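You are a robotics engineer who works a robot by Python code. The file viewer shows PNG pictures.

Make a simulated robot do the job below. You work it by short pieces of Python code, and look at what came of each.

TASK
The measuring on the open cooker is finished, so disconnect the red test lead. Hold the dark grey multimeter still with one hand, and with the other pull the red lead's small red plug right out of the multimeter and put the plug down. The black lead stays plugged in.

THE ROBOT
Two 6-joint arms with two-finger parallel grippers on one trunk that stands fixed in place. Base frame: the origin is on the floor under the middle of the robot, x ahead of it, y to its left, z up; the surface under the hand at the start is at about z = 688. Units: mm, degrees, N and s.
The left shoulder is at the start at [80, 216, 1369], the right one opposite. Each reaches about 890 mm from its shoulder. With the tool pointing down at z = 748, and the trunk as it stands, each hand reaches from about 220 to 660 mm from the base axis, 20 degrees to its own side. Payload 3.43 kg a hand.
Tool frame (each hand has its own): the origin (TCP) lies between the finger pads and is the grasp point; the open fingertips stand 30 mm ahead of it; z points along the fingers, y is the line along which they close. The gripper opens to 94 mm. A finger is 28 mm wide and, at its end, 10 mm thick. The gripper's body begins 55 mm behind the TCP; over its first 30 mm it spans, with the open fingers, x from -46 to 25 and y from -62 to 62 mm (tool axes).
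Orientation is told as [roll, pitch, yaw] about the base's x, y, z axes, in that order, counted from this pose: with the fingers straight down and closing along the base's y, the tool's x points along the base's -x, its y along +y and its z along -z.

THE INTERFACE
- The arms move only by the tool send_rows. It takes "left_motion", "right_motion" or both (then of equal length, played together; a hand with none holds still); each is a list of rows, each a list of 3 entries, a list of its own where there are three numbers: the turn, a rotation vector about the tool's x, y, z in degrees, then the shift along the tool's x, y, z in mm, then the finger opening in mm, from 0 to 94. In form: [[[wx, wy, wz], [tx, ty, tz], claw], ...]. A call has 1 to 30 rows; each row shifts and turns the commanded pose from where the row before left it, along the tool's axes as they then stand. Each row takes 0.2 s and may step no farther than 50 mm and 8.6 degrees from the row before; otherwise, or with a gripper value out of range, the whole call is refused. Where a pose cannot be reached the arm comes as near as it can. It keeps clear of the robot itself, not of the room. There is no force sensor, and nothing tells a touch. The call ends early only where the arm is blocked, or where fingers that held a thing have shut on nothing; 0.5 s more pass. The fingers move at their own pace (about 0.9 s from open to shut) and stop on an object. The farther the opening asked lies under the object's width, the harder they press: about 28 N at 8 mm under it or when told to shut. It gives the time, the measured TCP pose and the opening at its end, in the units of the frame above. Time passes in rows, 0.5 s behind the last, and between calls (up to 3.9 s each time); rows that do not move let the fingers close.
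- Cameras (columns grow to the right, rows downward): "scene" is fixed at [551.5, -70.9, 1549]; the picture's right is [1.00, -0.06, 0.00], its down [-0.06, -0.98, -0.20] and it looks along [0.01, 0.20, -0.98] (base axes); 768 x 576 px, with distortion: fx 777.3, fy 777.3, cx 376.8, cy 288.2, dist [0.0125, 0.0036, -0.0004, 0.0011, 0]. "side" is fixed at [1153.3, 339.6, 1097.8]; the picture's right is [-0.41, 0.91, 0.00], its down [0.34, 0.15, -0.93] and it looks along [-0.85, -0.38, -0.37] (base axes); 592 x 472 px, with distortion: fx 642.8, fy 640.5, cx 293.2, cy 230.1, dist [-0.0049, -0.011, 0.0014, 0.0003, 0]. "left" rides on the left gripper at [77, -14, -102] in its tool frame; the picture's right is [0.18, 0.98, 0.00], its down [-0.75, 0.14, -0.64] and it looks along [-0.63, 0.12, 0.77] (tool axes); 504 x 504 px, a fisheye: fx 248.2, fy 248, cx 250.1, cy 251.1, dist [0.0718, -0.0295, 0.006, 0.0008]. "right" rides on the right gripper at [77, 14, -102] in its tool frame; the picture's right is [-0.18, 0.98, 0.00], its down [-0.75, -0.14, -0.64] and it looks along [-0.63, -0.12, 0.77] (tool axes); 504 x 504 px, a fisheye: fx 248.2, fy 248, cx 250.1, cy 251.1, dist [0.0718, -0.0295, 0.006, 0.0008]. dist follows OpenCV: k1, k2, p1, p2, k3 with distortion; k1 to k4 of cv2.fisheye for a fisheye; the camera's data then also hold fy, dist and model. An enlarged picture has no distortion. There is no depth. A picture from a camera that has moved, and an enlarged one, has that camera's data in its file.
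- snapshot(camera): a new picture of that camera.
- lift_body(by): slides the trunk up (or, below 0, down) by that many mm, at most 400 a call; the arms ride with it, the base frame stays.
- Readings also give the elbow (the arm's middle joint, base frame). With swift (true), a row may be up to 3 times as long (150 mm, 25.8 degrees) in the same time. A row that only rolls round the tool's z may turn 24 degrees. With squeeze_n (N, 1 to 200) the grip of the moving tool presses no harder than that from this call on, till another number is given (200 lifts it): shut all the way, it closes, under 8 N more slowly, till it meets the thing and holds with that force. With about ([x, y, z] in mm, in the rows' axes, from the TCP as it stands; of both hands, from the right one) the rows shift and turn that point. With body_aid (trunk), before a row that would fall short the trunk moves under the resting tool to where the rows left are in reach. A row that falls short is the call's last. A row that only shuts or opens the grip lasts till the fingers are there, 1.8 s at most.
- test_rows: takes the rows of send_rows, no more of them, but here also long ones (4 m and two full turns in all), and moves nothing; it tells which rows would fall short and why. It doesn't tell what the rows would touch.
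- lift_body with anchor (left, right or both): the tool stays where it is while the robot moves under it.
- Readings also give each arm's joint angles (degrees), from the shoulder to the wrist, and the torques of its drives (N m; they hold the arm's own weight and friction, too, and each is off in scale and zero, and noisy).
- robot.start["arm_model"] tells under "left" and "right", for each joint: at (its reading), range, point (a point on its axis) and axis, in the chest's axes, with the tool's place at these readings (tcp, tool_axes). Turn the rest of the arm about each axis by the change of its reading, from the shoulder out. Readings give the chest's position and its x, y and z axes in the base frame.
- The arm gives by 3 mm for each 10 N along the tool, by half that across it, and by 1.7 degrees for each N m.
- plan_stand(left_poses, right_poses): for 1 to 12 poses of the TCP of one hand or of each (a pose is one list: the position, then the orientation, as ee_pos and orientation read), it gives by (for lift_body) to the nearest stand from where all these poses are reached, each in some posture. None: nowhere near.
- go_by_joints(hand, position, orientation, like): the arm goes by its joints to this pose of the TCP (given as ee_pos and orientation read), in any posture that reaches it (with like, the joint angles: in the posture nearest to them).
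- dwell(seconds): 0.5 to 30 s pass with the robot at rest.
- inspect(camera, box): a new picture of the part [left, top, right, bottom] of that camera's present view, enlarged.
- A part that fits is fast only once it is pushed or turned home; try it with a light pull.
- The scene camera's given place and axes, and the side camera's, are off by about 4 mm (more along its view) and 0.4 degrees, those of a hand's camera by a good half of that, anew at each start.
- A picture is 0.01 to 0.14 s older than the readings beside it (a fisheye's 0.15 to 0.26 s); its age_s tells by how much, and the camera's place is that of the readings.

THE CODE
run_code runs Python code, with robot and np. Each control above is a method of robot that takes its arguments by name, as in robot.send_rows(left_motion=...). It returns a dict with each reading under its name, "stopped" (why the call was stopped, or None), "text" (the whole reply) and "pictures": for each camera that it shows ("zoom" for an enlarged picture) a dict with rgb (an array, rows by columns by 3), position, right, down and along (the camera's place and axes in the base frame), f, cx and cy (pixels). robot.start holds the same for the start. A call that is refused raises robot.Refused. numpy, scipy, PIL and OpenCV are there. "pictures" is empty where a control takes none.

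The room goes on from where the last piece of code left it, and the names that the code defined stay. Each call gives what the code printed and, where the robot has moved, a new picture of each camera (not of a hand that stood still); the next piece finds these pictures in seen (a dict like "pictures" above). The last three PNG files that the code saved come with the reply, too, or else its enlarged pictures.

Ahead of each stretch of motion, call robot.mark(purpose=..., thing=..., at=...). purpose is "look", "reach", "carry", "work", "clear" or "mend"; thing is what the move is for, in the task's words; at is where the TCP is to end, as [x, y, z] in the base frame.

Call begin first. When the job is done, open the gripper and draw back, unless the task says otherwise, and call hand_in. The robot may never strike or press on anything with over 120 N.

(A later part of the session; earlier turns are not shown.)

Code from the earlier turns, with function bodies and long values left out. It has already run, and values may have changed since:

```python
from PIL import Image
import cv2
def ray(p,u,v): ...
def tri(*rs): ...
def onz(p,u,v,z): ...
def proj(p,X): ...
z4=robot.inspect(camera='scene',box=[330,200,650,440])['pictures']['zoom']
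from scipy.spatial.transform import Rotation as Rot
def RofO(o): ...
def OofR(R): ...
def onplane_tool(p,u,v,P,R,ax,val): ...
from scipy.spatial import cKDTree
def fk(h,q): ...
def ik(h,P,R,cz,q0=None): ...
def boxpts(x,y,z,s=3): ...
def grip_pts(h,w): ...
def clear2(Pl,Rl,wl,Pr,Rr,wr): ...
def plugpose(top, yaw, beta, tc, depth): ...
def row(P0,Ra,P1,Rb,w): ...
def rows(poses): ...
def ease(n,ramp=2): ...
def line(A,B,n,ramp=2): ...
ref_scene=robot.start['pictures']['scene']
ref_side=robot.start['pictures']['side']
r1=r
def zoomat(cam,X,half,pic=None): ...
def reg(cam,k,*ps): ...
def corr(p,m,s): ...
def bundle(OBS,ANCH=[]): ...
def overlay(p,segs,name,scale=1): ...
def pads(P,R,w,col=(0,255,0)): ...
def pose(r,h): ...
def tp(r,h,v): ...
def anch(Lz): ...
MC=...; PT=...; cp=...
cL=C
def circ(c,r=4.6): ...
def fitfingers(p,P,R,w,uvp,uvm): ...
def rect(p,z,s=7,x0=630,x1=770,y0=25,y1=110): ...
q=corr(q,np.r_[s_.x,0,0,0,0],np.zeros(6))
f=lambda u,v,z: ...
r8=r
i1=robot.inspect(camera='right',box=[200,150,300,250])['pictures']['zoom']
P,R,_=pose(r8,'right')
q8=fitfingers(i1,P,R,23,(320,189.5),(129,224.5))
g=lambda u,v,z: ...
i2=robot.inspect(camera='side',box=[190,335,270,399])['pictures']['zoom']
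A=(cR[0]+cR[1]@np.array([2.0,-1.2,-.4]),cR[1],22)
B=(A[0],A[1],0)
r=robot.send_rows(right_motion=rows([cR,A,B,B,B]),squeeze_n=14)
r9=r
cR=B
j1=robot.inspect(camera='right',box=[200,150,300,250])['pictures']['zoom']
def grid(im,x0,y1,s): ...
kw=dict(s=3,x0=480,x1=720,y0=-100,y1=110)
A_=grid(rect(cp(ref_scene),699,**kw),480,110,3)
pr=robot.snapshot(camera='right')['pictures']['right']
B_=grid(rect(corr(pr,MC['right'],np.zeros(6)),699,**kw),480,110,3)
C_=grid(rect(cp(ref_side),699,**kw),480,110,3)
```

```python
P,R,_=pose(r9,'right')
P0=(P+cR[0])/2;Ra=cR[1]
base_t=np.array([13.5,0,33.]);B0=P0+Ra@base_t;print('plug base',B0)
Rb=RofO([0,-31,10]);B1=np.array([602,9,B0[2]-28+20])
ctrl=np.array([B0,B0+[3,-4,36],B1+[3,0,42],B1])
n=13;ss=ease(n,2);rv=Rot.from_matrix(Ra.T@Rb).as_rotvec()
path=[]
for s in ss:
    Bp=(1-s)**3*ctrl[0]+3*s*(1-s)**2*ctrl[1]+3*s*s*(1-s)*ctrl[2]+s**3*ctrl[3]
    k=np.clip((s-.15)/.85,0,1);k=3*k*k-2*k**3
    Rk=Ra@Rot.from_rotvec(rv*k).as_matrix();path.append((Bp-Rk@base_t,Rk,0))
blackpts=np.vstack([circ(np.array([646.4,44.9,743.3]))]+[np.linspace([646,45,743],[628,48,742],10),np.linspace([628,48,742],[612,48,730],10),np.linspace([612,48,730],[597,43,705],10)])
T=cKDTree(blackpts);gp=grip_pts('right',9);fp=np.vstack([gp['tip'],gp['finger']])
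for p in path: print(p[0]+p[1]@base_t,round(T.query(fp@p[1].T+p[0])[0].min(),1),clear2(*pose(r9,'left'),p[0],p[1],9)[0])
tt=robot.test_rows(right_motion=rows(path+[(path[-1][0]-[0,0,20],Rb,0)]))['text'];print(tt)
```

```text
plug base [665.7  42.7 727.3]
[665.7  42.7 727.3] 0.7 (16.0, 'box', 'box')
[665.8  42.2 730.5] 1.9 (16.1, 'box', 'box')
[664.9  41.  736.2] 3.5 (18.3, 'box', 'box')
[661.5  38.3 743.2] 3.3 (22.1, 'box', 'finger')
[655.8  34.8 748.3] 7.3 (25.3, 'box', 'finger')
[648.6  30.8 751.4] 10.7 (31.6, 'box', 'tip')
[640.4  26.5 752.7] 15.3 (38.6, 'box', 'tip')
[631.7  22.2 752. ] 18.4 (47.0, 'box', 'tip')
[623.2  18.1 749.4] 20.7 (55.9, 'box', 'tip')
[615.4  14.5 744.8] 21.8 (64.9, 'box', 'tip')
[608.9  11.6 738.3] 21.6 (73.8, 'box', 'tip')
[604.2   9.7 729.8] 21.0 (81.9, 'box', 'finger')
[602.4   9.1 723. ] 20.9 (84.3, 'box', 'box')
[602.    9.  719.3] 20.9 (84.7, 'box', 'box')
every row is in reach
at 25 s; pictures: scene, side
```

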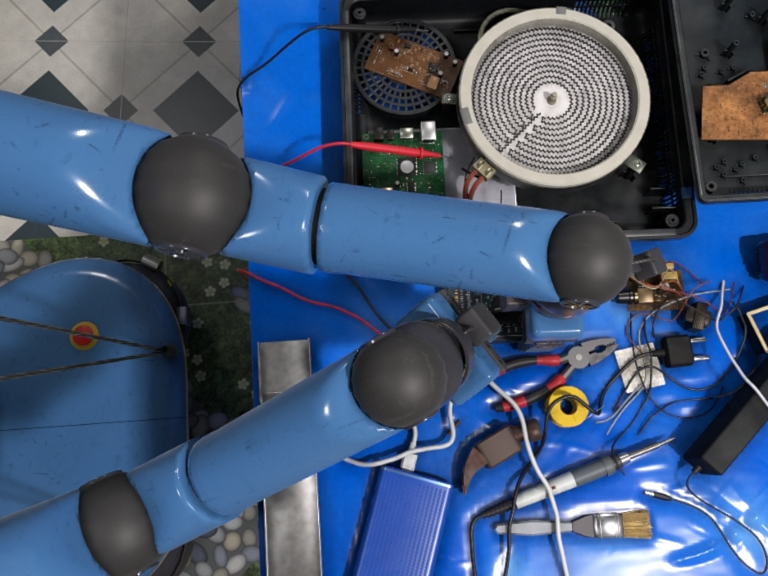

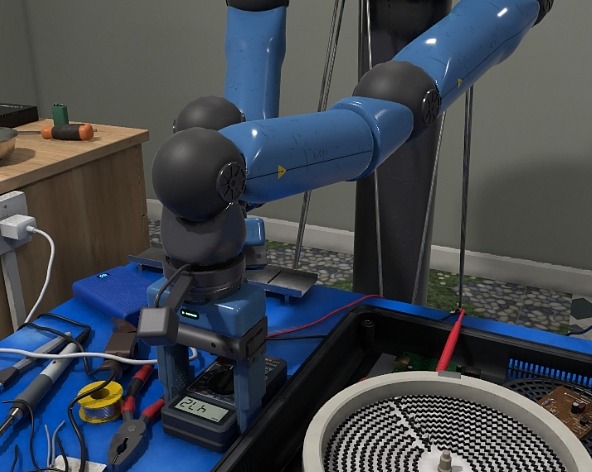

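```python
ctrl=np.array([B0,B0+[7,-7,42],B1+[3,0,42],B1]);path=[]
for s in ss:
    Bp=(1-s)**3*ctrl[0]+3*s*(1-s)**2*ctrl[1]+3*s*s*(1-s)*ctrl[2]+s**3*ctrl[3]
    k=np.clip((s-.15)/.85,0,1);k=3*k*k-2*k**3
    Rk=Ra@Rot.from_rotvec(rv*k).as_matrix();path.append((Bp-Rk@base_t,Rk,0))
print([(round(T.query(fp@p[1].T+p[0])[0].min(),1),clear2(*pose(r9,'left'),p[0],p[1],9)[0][0]) for p in path[:6]])
robot.mark(purpose='carry',thing='red plug',at=(path[-1][0]-[0,0,20]).tolist())
r=robot.send_rows(right_motion=rows(path));print(r['text']);r10=r;cR=path[-1]
k1=robot.inspect(camera='right',box=[190,120,310,240])['pictures']['zoom']
overlay(k1,[],'o1.png',1.5)
```

```text
[(np.float64(0.7), 16.0), (np.float64(2.1), 15.9), (np.float64(4.5), 18.4), (np.float64(5.4), 20.6), (np.float64(9.9), 23.6), (np.float64(13.2), 29.3)]
time_s: 27.6
left_ee_pos: [730.0, 66.3, 739.3]
left_orientation: [-0.2, 0.1, 177.8]
left_opening: 69.3
left_joint angles: [-13.0, 66.3, 0.0, 28.6, -0.2, -94.8, -169.2]
left_joint torques: [0.13, 22.94, -0.22, 6.98, 0.0, -0.03, -0.12]
left_elbow: [418.7, 139.6, 955.1]
right_ee_pos: [597.5, 9.3, 755.1]
right_orientation: [0.2, -30.9, 9.8]
right_opening: 8.3
right_joint angles: [-26.4, 26.3, 0.0, 103.3, -8.4, -99.6, 12.9]
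right_joint torques: [0.34, 16.71, 0.42, 5.92, 0.0, 0.27, 0.06]
right_elbow: [254.7, -129.1, 758.1]
right joints allow a turn about the tool's z of: [160.0, -180.0]
trunk travel left (down, up): [-397.0, 443.0]
chest position: [-0.6, 1.0, 1066.2]
chest axes: [[1.0, 0.0, -0.0002], [0.0, 1.0, 0.0], [0.0002, 0.0, 1.0]]
at 28 s; pictures: scene, right, side, o1.png
```

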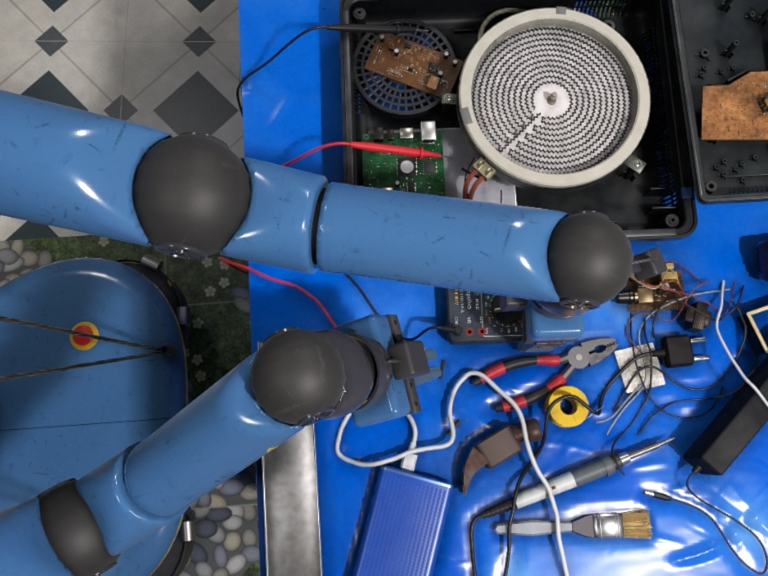

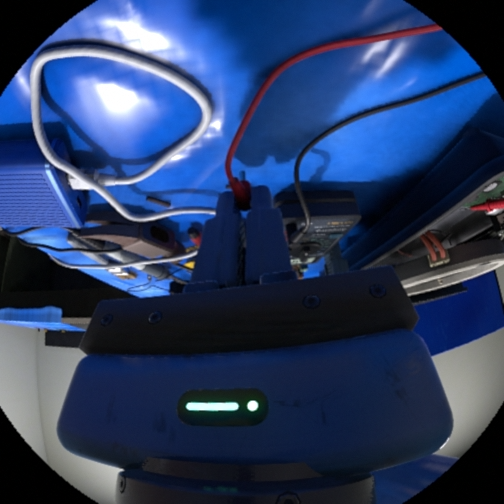

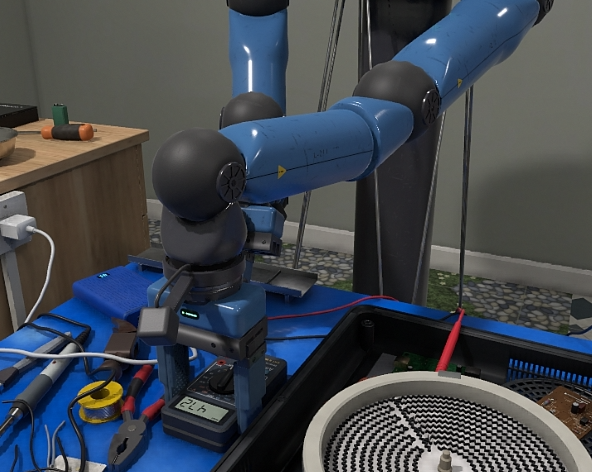

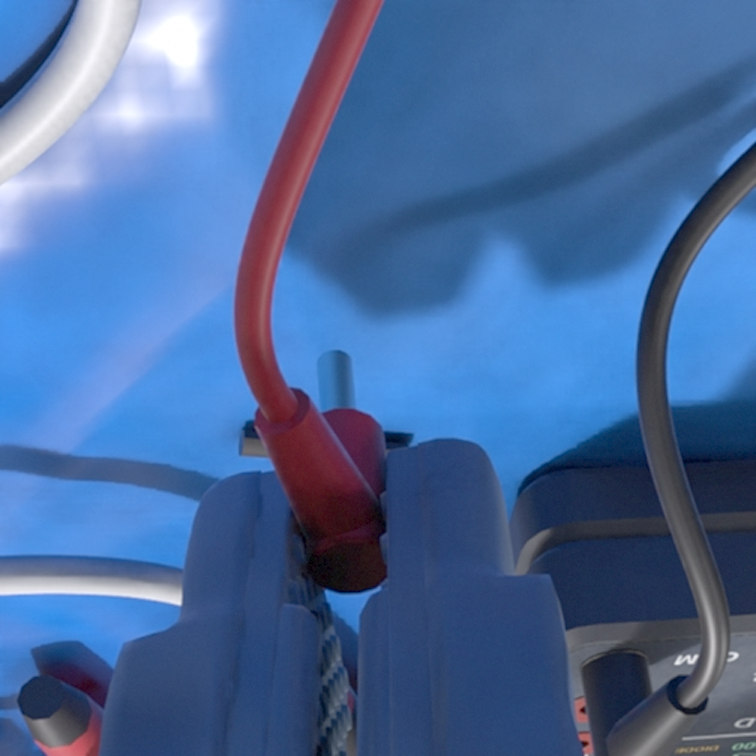

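```python
D=(cR[0]-[0,0,12],cR[1],0)
robot.mark(purpose='carry',thing='red plug',at=D[0].tolist())
r=robot.send_rows(right_motion=rows(line(cR,D,4,1)));print(r['text']);r11=r;cR=D
k2=robot.inspect(camera='right',box=[190,120,310,240])['pictures']['zoom']
overlay(k2,[],'o1.png',1.5)
```

```text
time_s: 28.7
left_ee_pos: [730.0, 66.3, 739.3]
left_orientation: [-0.2, 0.1, 177.8]
left_opening: 69.3
left_joint angles: [-13.0, 66.3, 0.0, 28.5, -0.2, -94.8, -169.2]
left_joint torques: [0.7, 23.27, -0.2, 5.87, 0.12, -0.15, -0.14]
left_elbow: [418.7, 139.6, 955.1]
right_ee_pos: [598.3, 7.5, 742.9]
right_orientation: [0.2, -30.9, 9.9]
right_opening: 8.3
right_joint angles: [-26.4, 25.3, 0.0, 102.5, -8.3, -97.9, 13.2]
right_joint torques: [0.32, 16.53, 0.66, 5.94, -0.03, 0.42, 0.05]
right_elbow: [251.3, -135.2, 753.2]
right joints allow a turn about the tool's z of: [160.0, -180.0]
trunk travel left (down, up): [-397.0, 443.0]
chest position: [-0.6, 1.0, 1066.2]
chest axes: [[1.0, 0.0, -0.0002], [0.0, 1.0, 0.0], [0.0002, 0.0, 1.0]]
at 29 s; pictures: scene, right, side, o1.png
```

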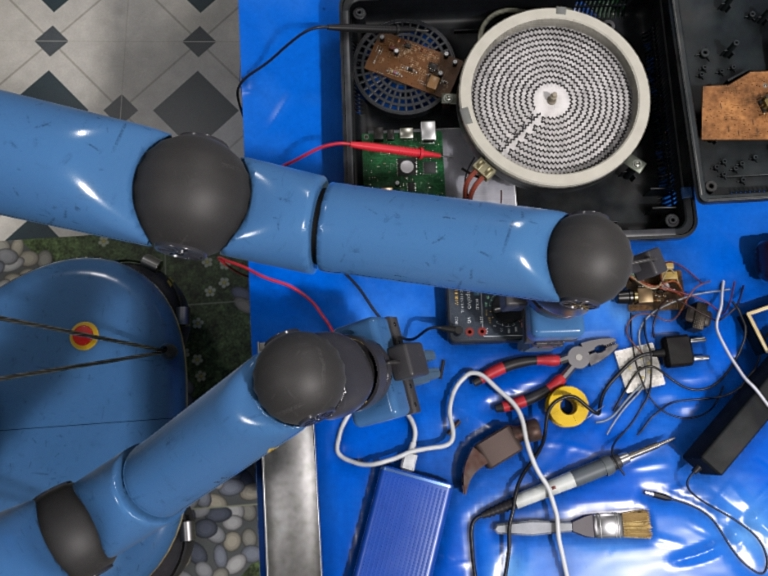

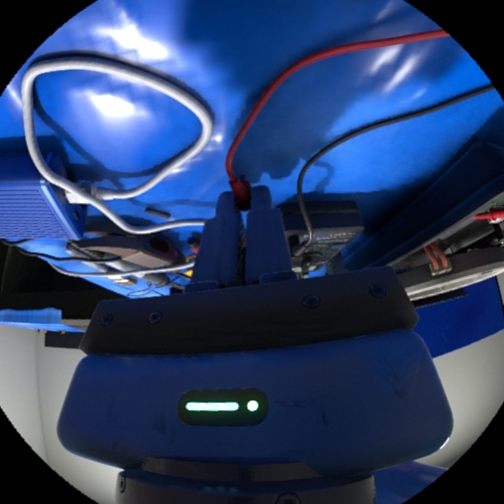

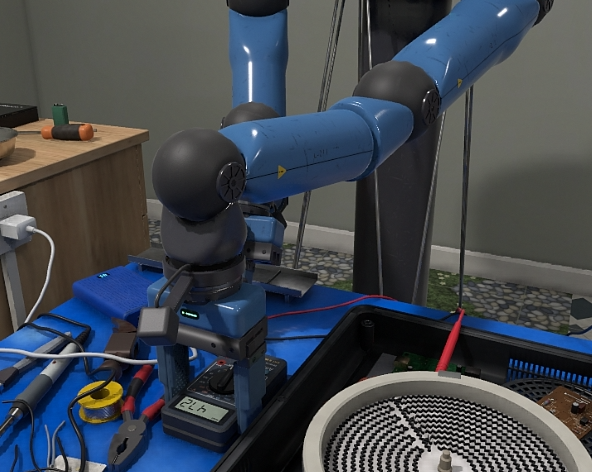

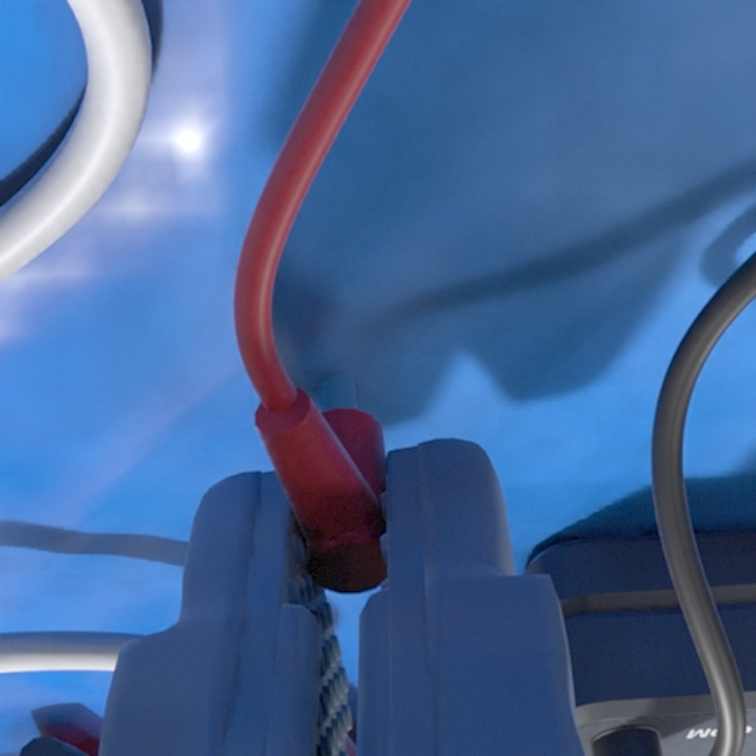

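```python
D=(cR[0]-[0,0,7],cR[1],0)
robot.mark(purpose='carry',thing='red plug',at=D[0].tolist())
r=robot.send_rows(right_motion=rows(line(cR,D,3,1)));print(r['right_ee_pos'],r['right_opening'],r['stopped']);cR=D
O=(D[0],D[1],28)
robot.mark(purpose='clear',thing='red plug',at=D[0].tolist())
r=robot.send_rows(right_motion=rows([D,O,O]));print(r['text']);r12=r;cR=O
k3=robot.inspect(camera='right',box=[190,120,310,240])['pictures']['zoom']
overlay(k3,[],'o1.png',1.5)
```

```text
[595.6, 7.9, 737.0] 8.3 None
time_s: 30.4
left_ee_pos: [729.9, 66.3, 739.3]
left_orientation: [-0.2, 0.1, 177.8]
left_opening: 69.3
left_joint angles: [-13.0, 66.3, 0.0, 28.6, -0.2, -94.8, -169.2]
left_joint torques: [0.47, 22.51, 0.08, 6.71, -0.07, 0.01, -0.17]
left_elbow: [416.9, 138.6, 951.3]
right_ee_pos: [597.8, 9.2, 735.9]
right_orientation: [0.2, -30.9, 9.9]
right_opening: 28.2
right_joint angles: [-26.4, 24.6, 0.0, 102.1, -8.3, -96.7, 13.3]
right_joint torques: [0.29, 17.37, 0.38, 6.19, -0.11, 0.34, 0.08]
right_elbow: [244.5, -134.0, 752.5]
right joints allow a turn about the tool's z of: [150.0, -180.0]
trunk travel left (down, up): [-397.0, 443.0]
chest position: [-0.6, 1.0, 1066.2]
chest axes: [[1.0, 0.0, -0.0001], [0.0, 1.0, 0.0], [0.0001, 0.0, 1.0]]
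at 30 s; pictures: scene, right, side, o1.png
```

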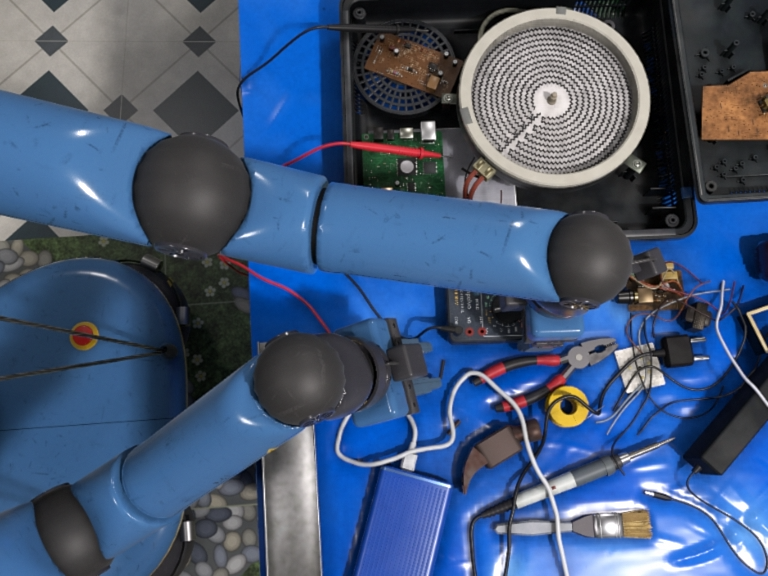

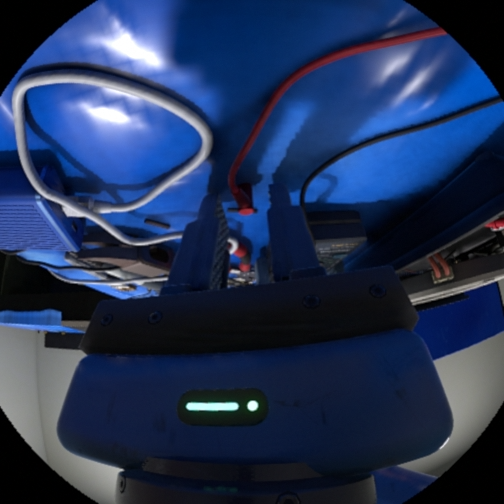

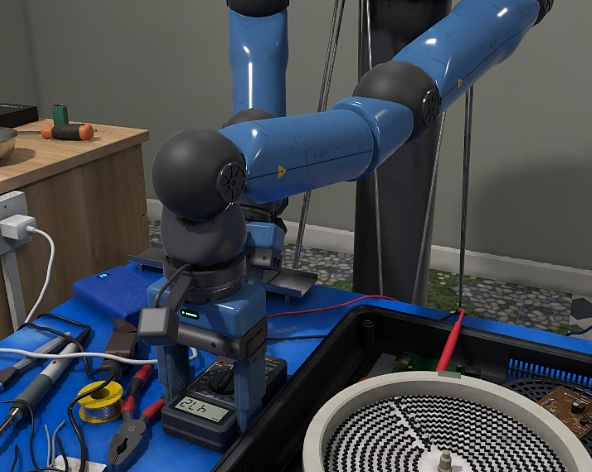

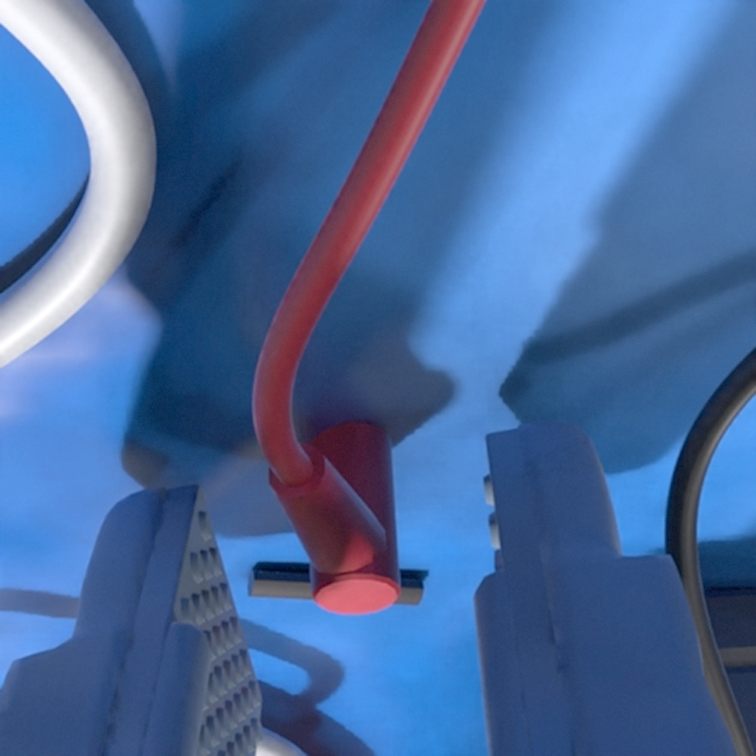

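```python
LO=(cL[0],cL[1],83);n=8;ss=ease(n,2)
Lp=[cL]+[(LO[0]+np.array([-2,0,115])*s,LO[1],83 if s<.6 else 94) for s in ss]
c0=cR[0];c1_=c0+[0,0,80];c2=c0+[-35,-55,125]
Rp=[cR]+[((1-s)**2*c0+2*s*(1-s)*c1_+s*s*c2,cR[1],28 if s<.55 else 94) for s in ss]
tt=robot.test_rows(left_motion=rows(Lp),right_motion=rows(Rp))['text'];print(tt)
if tt.startswith('every'):
    robot.mark(purpose='clear',thing='multimeter',at=Lp[-1][0].tolist())
    r=robot.send_rows(left_motion=rows(Lp[:2]));print(r['left_opening'],r['stopped'])
    if r['left_opening']>79:
        r=robot.send_rows(left_motion=rows(Lp[1:]),right_motion=rows(Rp[1:]));print(r['text']);r13=r;cL=Lp[-1];cR=Rp[-1]
        m1=robot.inspect(camera='side',box=[150,310,310,460])['pictures']['zoom']
        m2=zoomat('left',[690,55,725],95)
        m3=zoomat('right',[630,30,715],60)
```

```text
right hand would fall short: row 7, 8, 9 (row 7: joint 5 at its end (1 is at the shoulder); short by 7.0 mm and 0.0 degrees; the last pose is in reach with the trunk moved by 50.0 mm; with body_aid the robot looks for a place from which the rows are in reach)
at 30 s; pictures: scene, side
```

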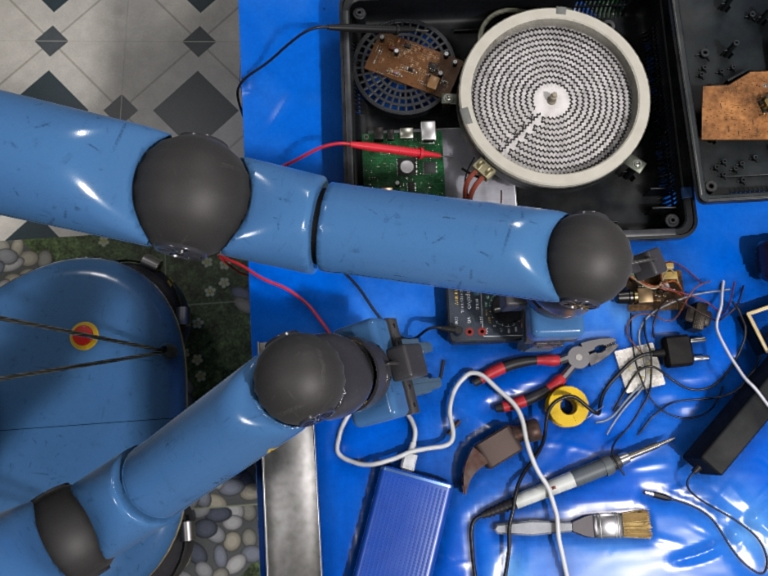

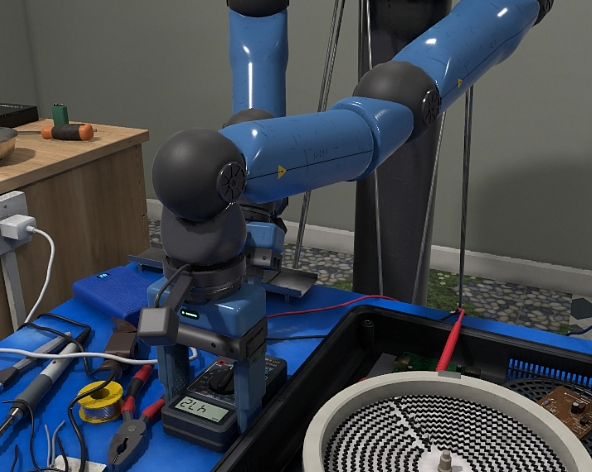

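```python
c2=c0+[-25,-50,120]
Rp=[cR]+[((1-s)**2*c0+2*s*(1-s)*c1_+s*s*c2,RofO([0,-31-16*s*s,10+6*s*s]),28 if s<.55 else 94) for s in ss]
tt=robot.test_rows(left_motion=rows(Lp),right_motion=rows(Rp))['text'];print(tt)
if tt.startswith('every'):
    robot.mark(purpose='clear',thing='multimeter',at=Lp[-1][0].tolist())
    r=robot.send_rows(left_motion=rows(Lp[:2]));print(r['left_opening'],r['stopped'])
    if r['left_opening']>79:
        r=robot.send_rows(left_motion=rows(Lp[1:]),right_motion=rows(Rp[1:]));print(r['text']);r13=r;cL=Lp[-1];cR=Rp[-1]
        m1=robot.inspect(camera='side',box=[150,310,310,460])['pictures']['zoom']
        m2=zoomat('left',[690,55,725],95)
        m3=zoomat('right',[630,30,715],45)
```

```text
every row is in reach
83.2 None
time_s: 33.3
left_ee_pos: [726.7, 66.8, 853.5]
left_orientation: [-0.2, 0.1, 177.8]
left_opening: 93.9
left_joint angles: [-13.0, 70.5, 0.0, 40.5, -0.2, -110.9, -169.2]
left_joint torques: [0.61, 23.98, -0.37, 6.52, -0.03, 0.04, -0.24]
left_elbow: [424.2, 133.7, 981.7]
right_ee_pos: [572.0, -42.7, 855.8]
right_orientation: [0.2, -47.0, 15.7]
right_opening: 94.0
right_joint angles: [-20.7, 22.6, 0.0, 125.8, -3.4, -101.5, 2.7]
right_joint torques: [-0.34, 15.48, 0.77, 4.48, -0.09, 0.57, 0.13]
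right_elbow: [244.7, -154.3, 744.8]
left joints allow a turn about the tool's z of: [0.0, -340.0]
right joints allow a turn about the tool's z of: [170.0, -170.0]
trunk travel left (down, up): [-397.0, 443.0]
chest position: [0.8, 0.3, 1065.2]
chest axes: [[1.0, 0.0, -0.0003], [0.0, 1.0, 0.0001], [0.0003, -0.0001, 1.0]]
at 33 s; pictures: scene, right, left, side, 097_zoom.png, 099_zoom.png, 101_zoom.png
```

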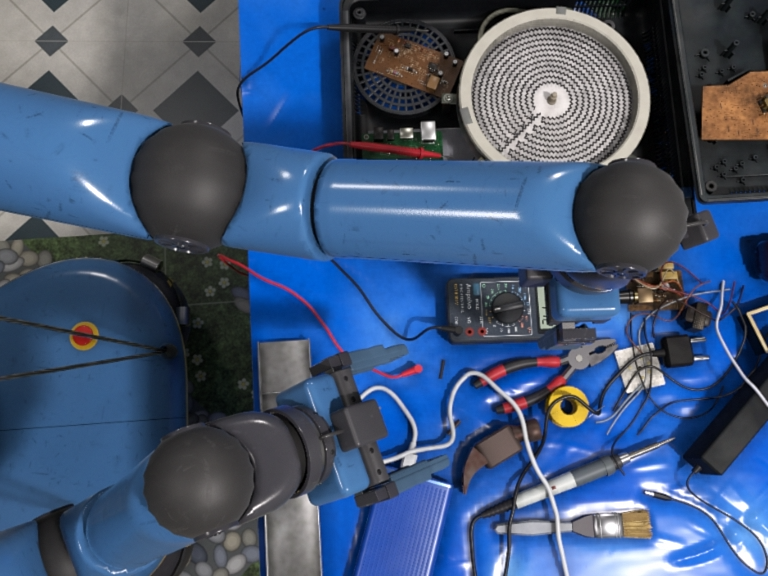

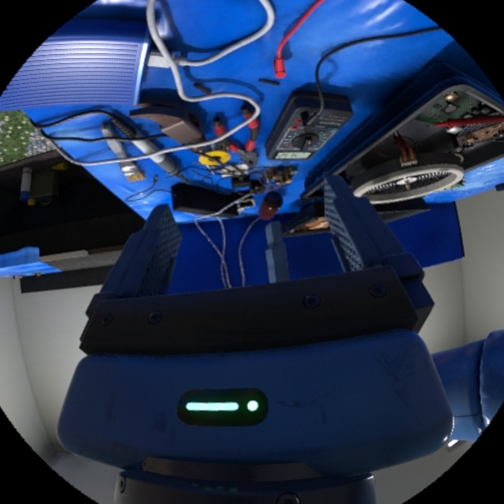

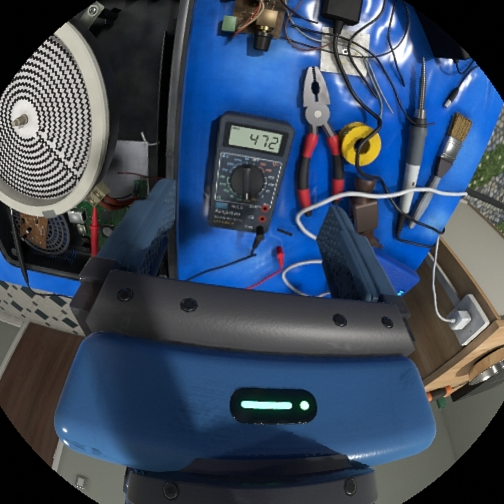

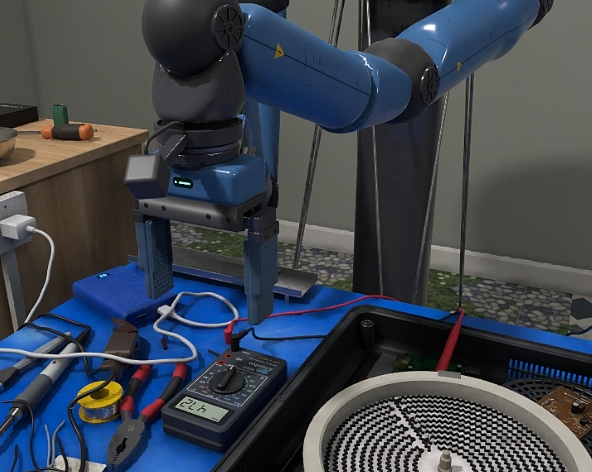

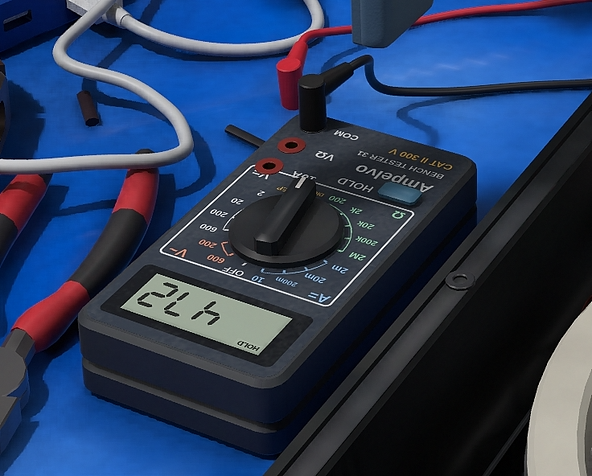

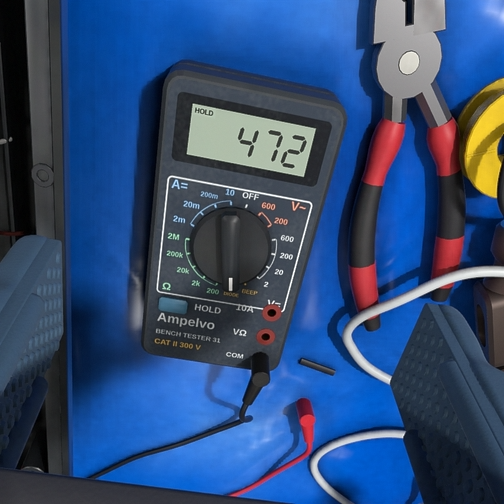

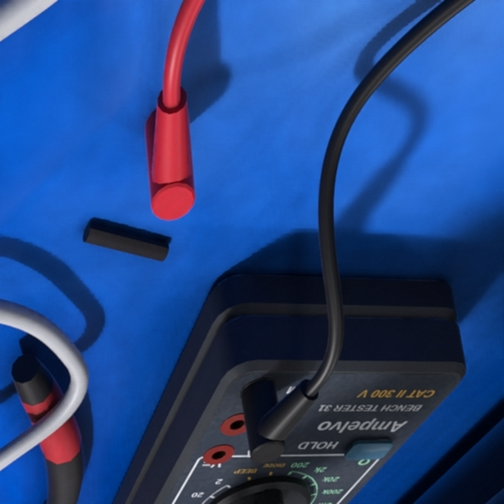

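```python
n1=robot.inspect(camera='scene',box=[330,200,650,440])['pictures']['zoom']
robot.dwell(seconds=2)
n2=robot.inspect(camera='scene',box=[330,200,650,440])['pictures']['zoom']
def shift(a,b,box):
    x0,y0,x1,y1=box;t=a['rgb'][y0:y1,x0:x1];s=b['rgb'][y0-15:y1+15,x0-15:x1+15]
    m=cv2.matchTemplate(np.ascontiguousarray(s),np.ascontiguousarray(t),cv2.TM_CCOEFF_NORMED);_,v,_,l=cv2.minMaxLoc(m);return (np.array(l)-15)*0.46,round(v,2)
print('plug creep',shift(n1,n2,(160,390,230,430)),'meter',shift(z4,n2,(290,230,440,295)),'pliers',shift(z4,n2,(420,365,560,420)))
```

```text
plug creep (array([0., 0.]), 1.0) meter (array([0.9, 0.5]), 0.8) pliers (array([0.5, 2.3]), 0.98)
at 35 s; pictures: scene, side, 103_zoom.png, 105_zoom.png
```

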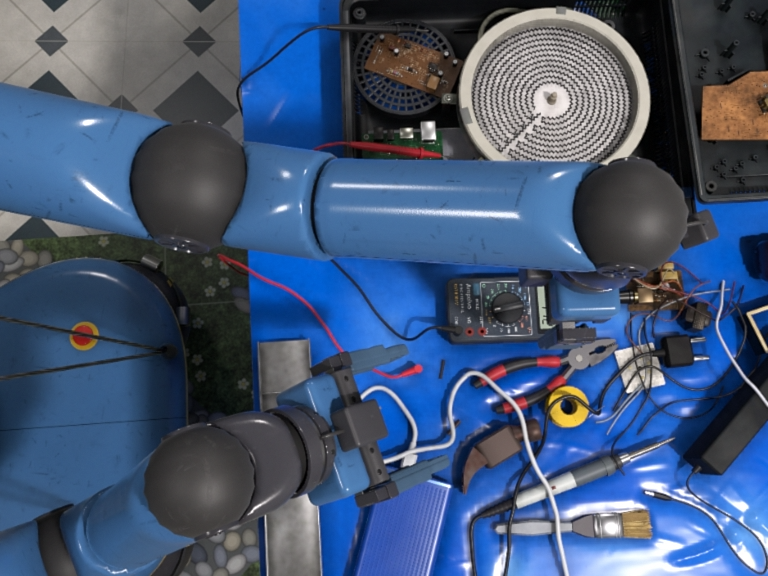

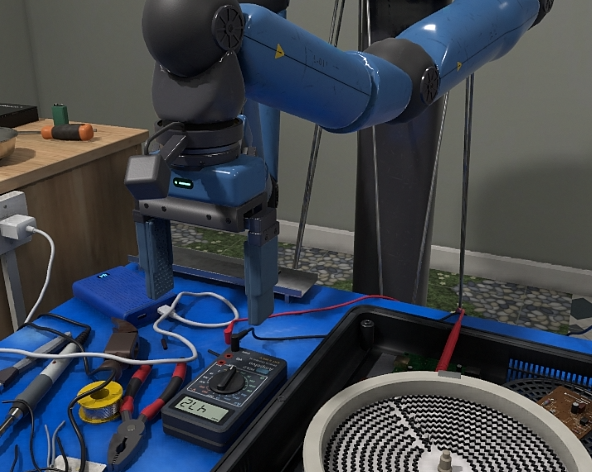

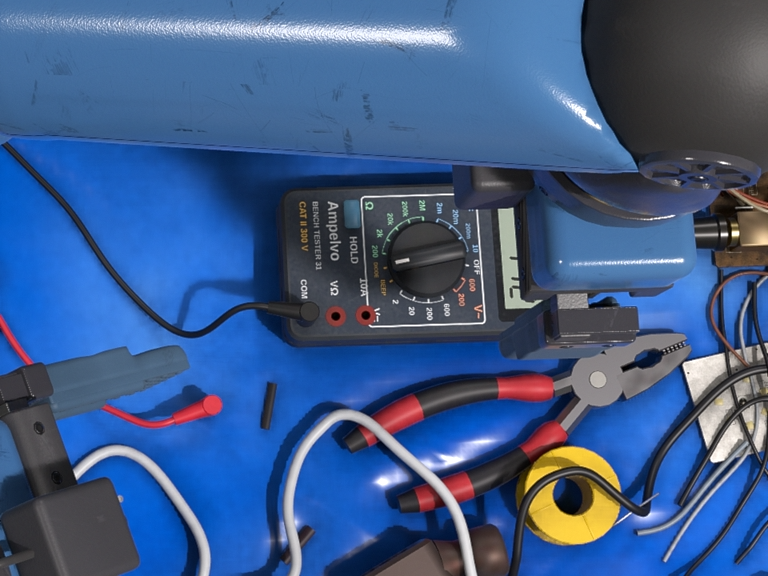

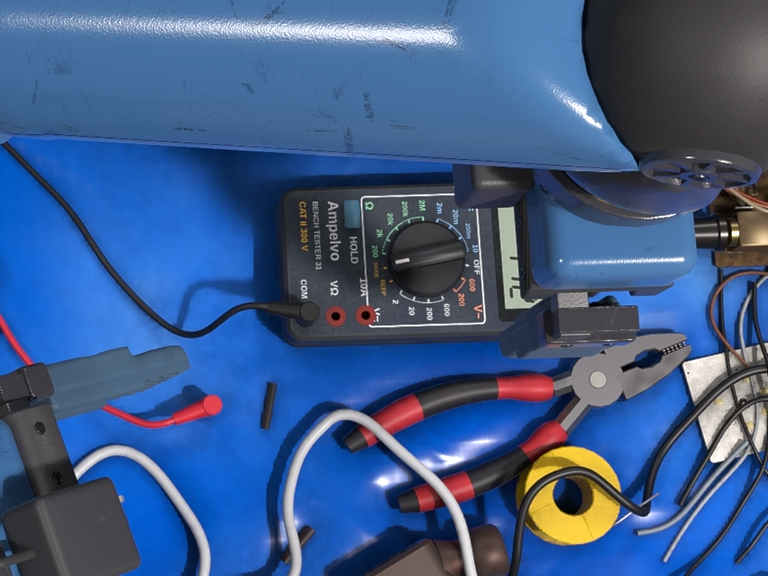

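Request:
hand_in()

```text
Handed in.
```

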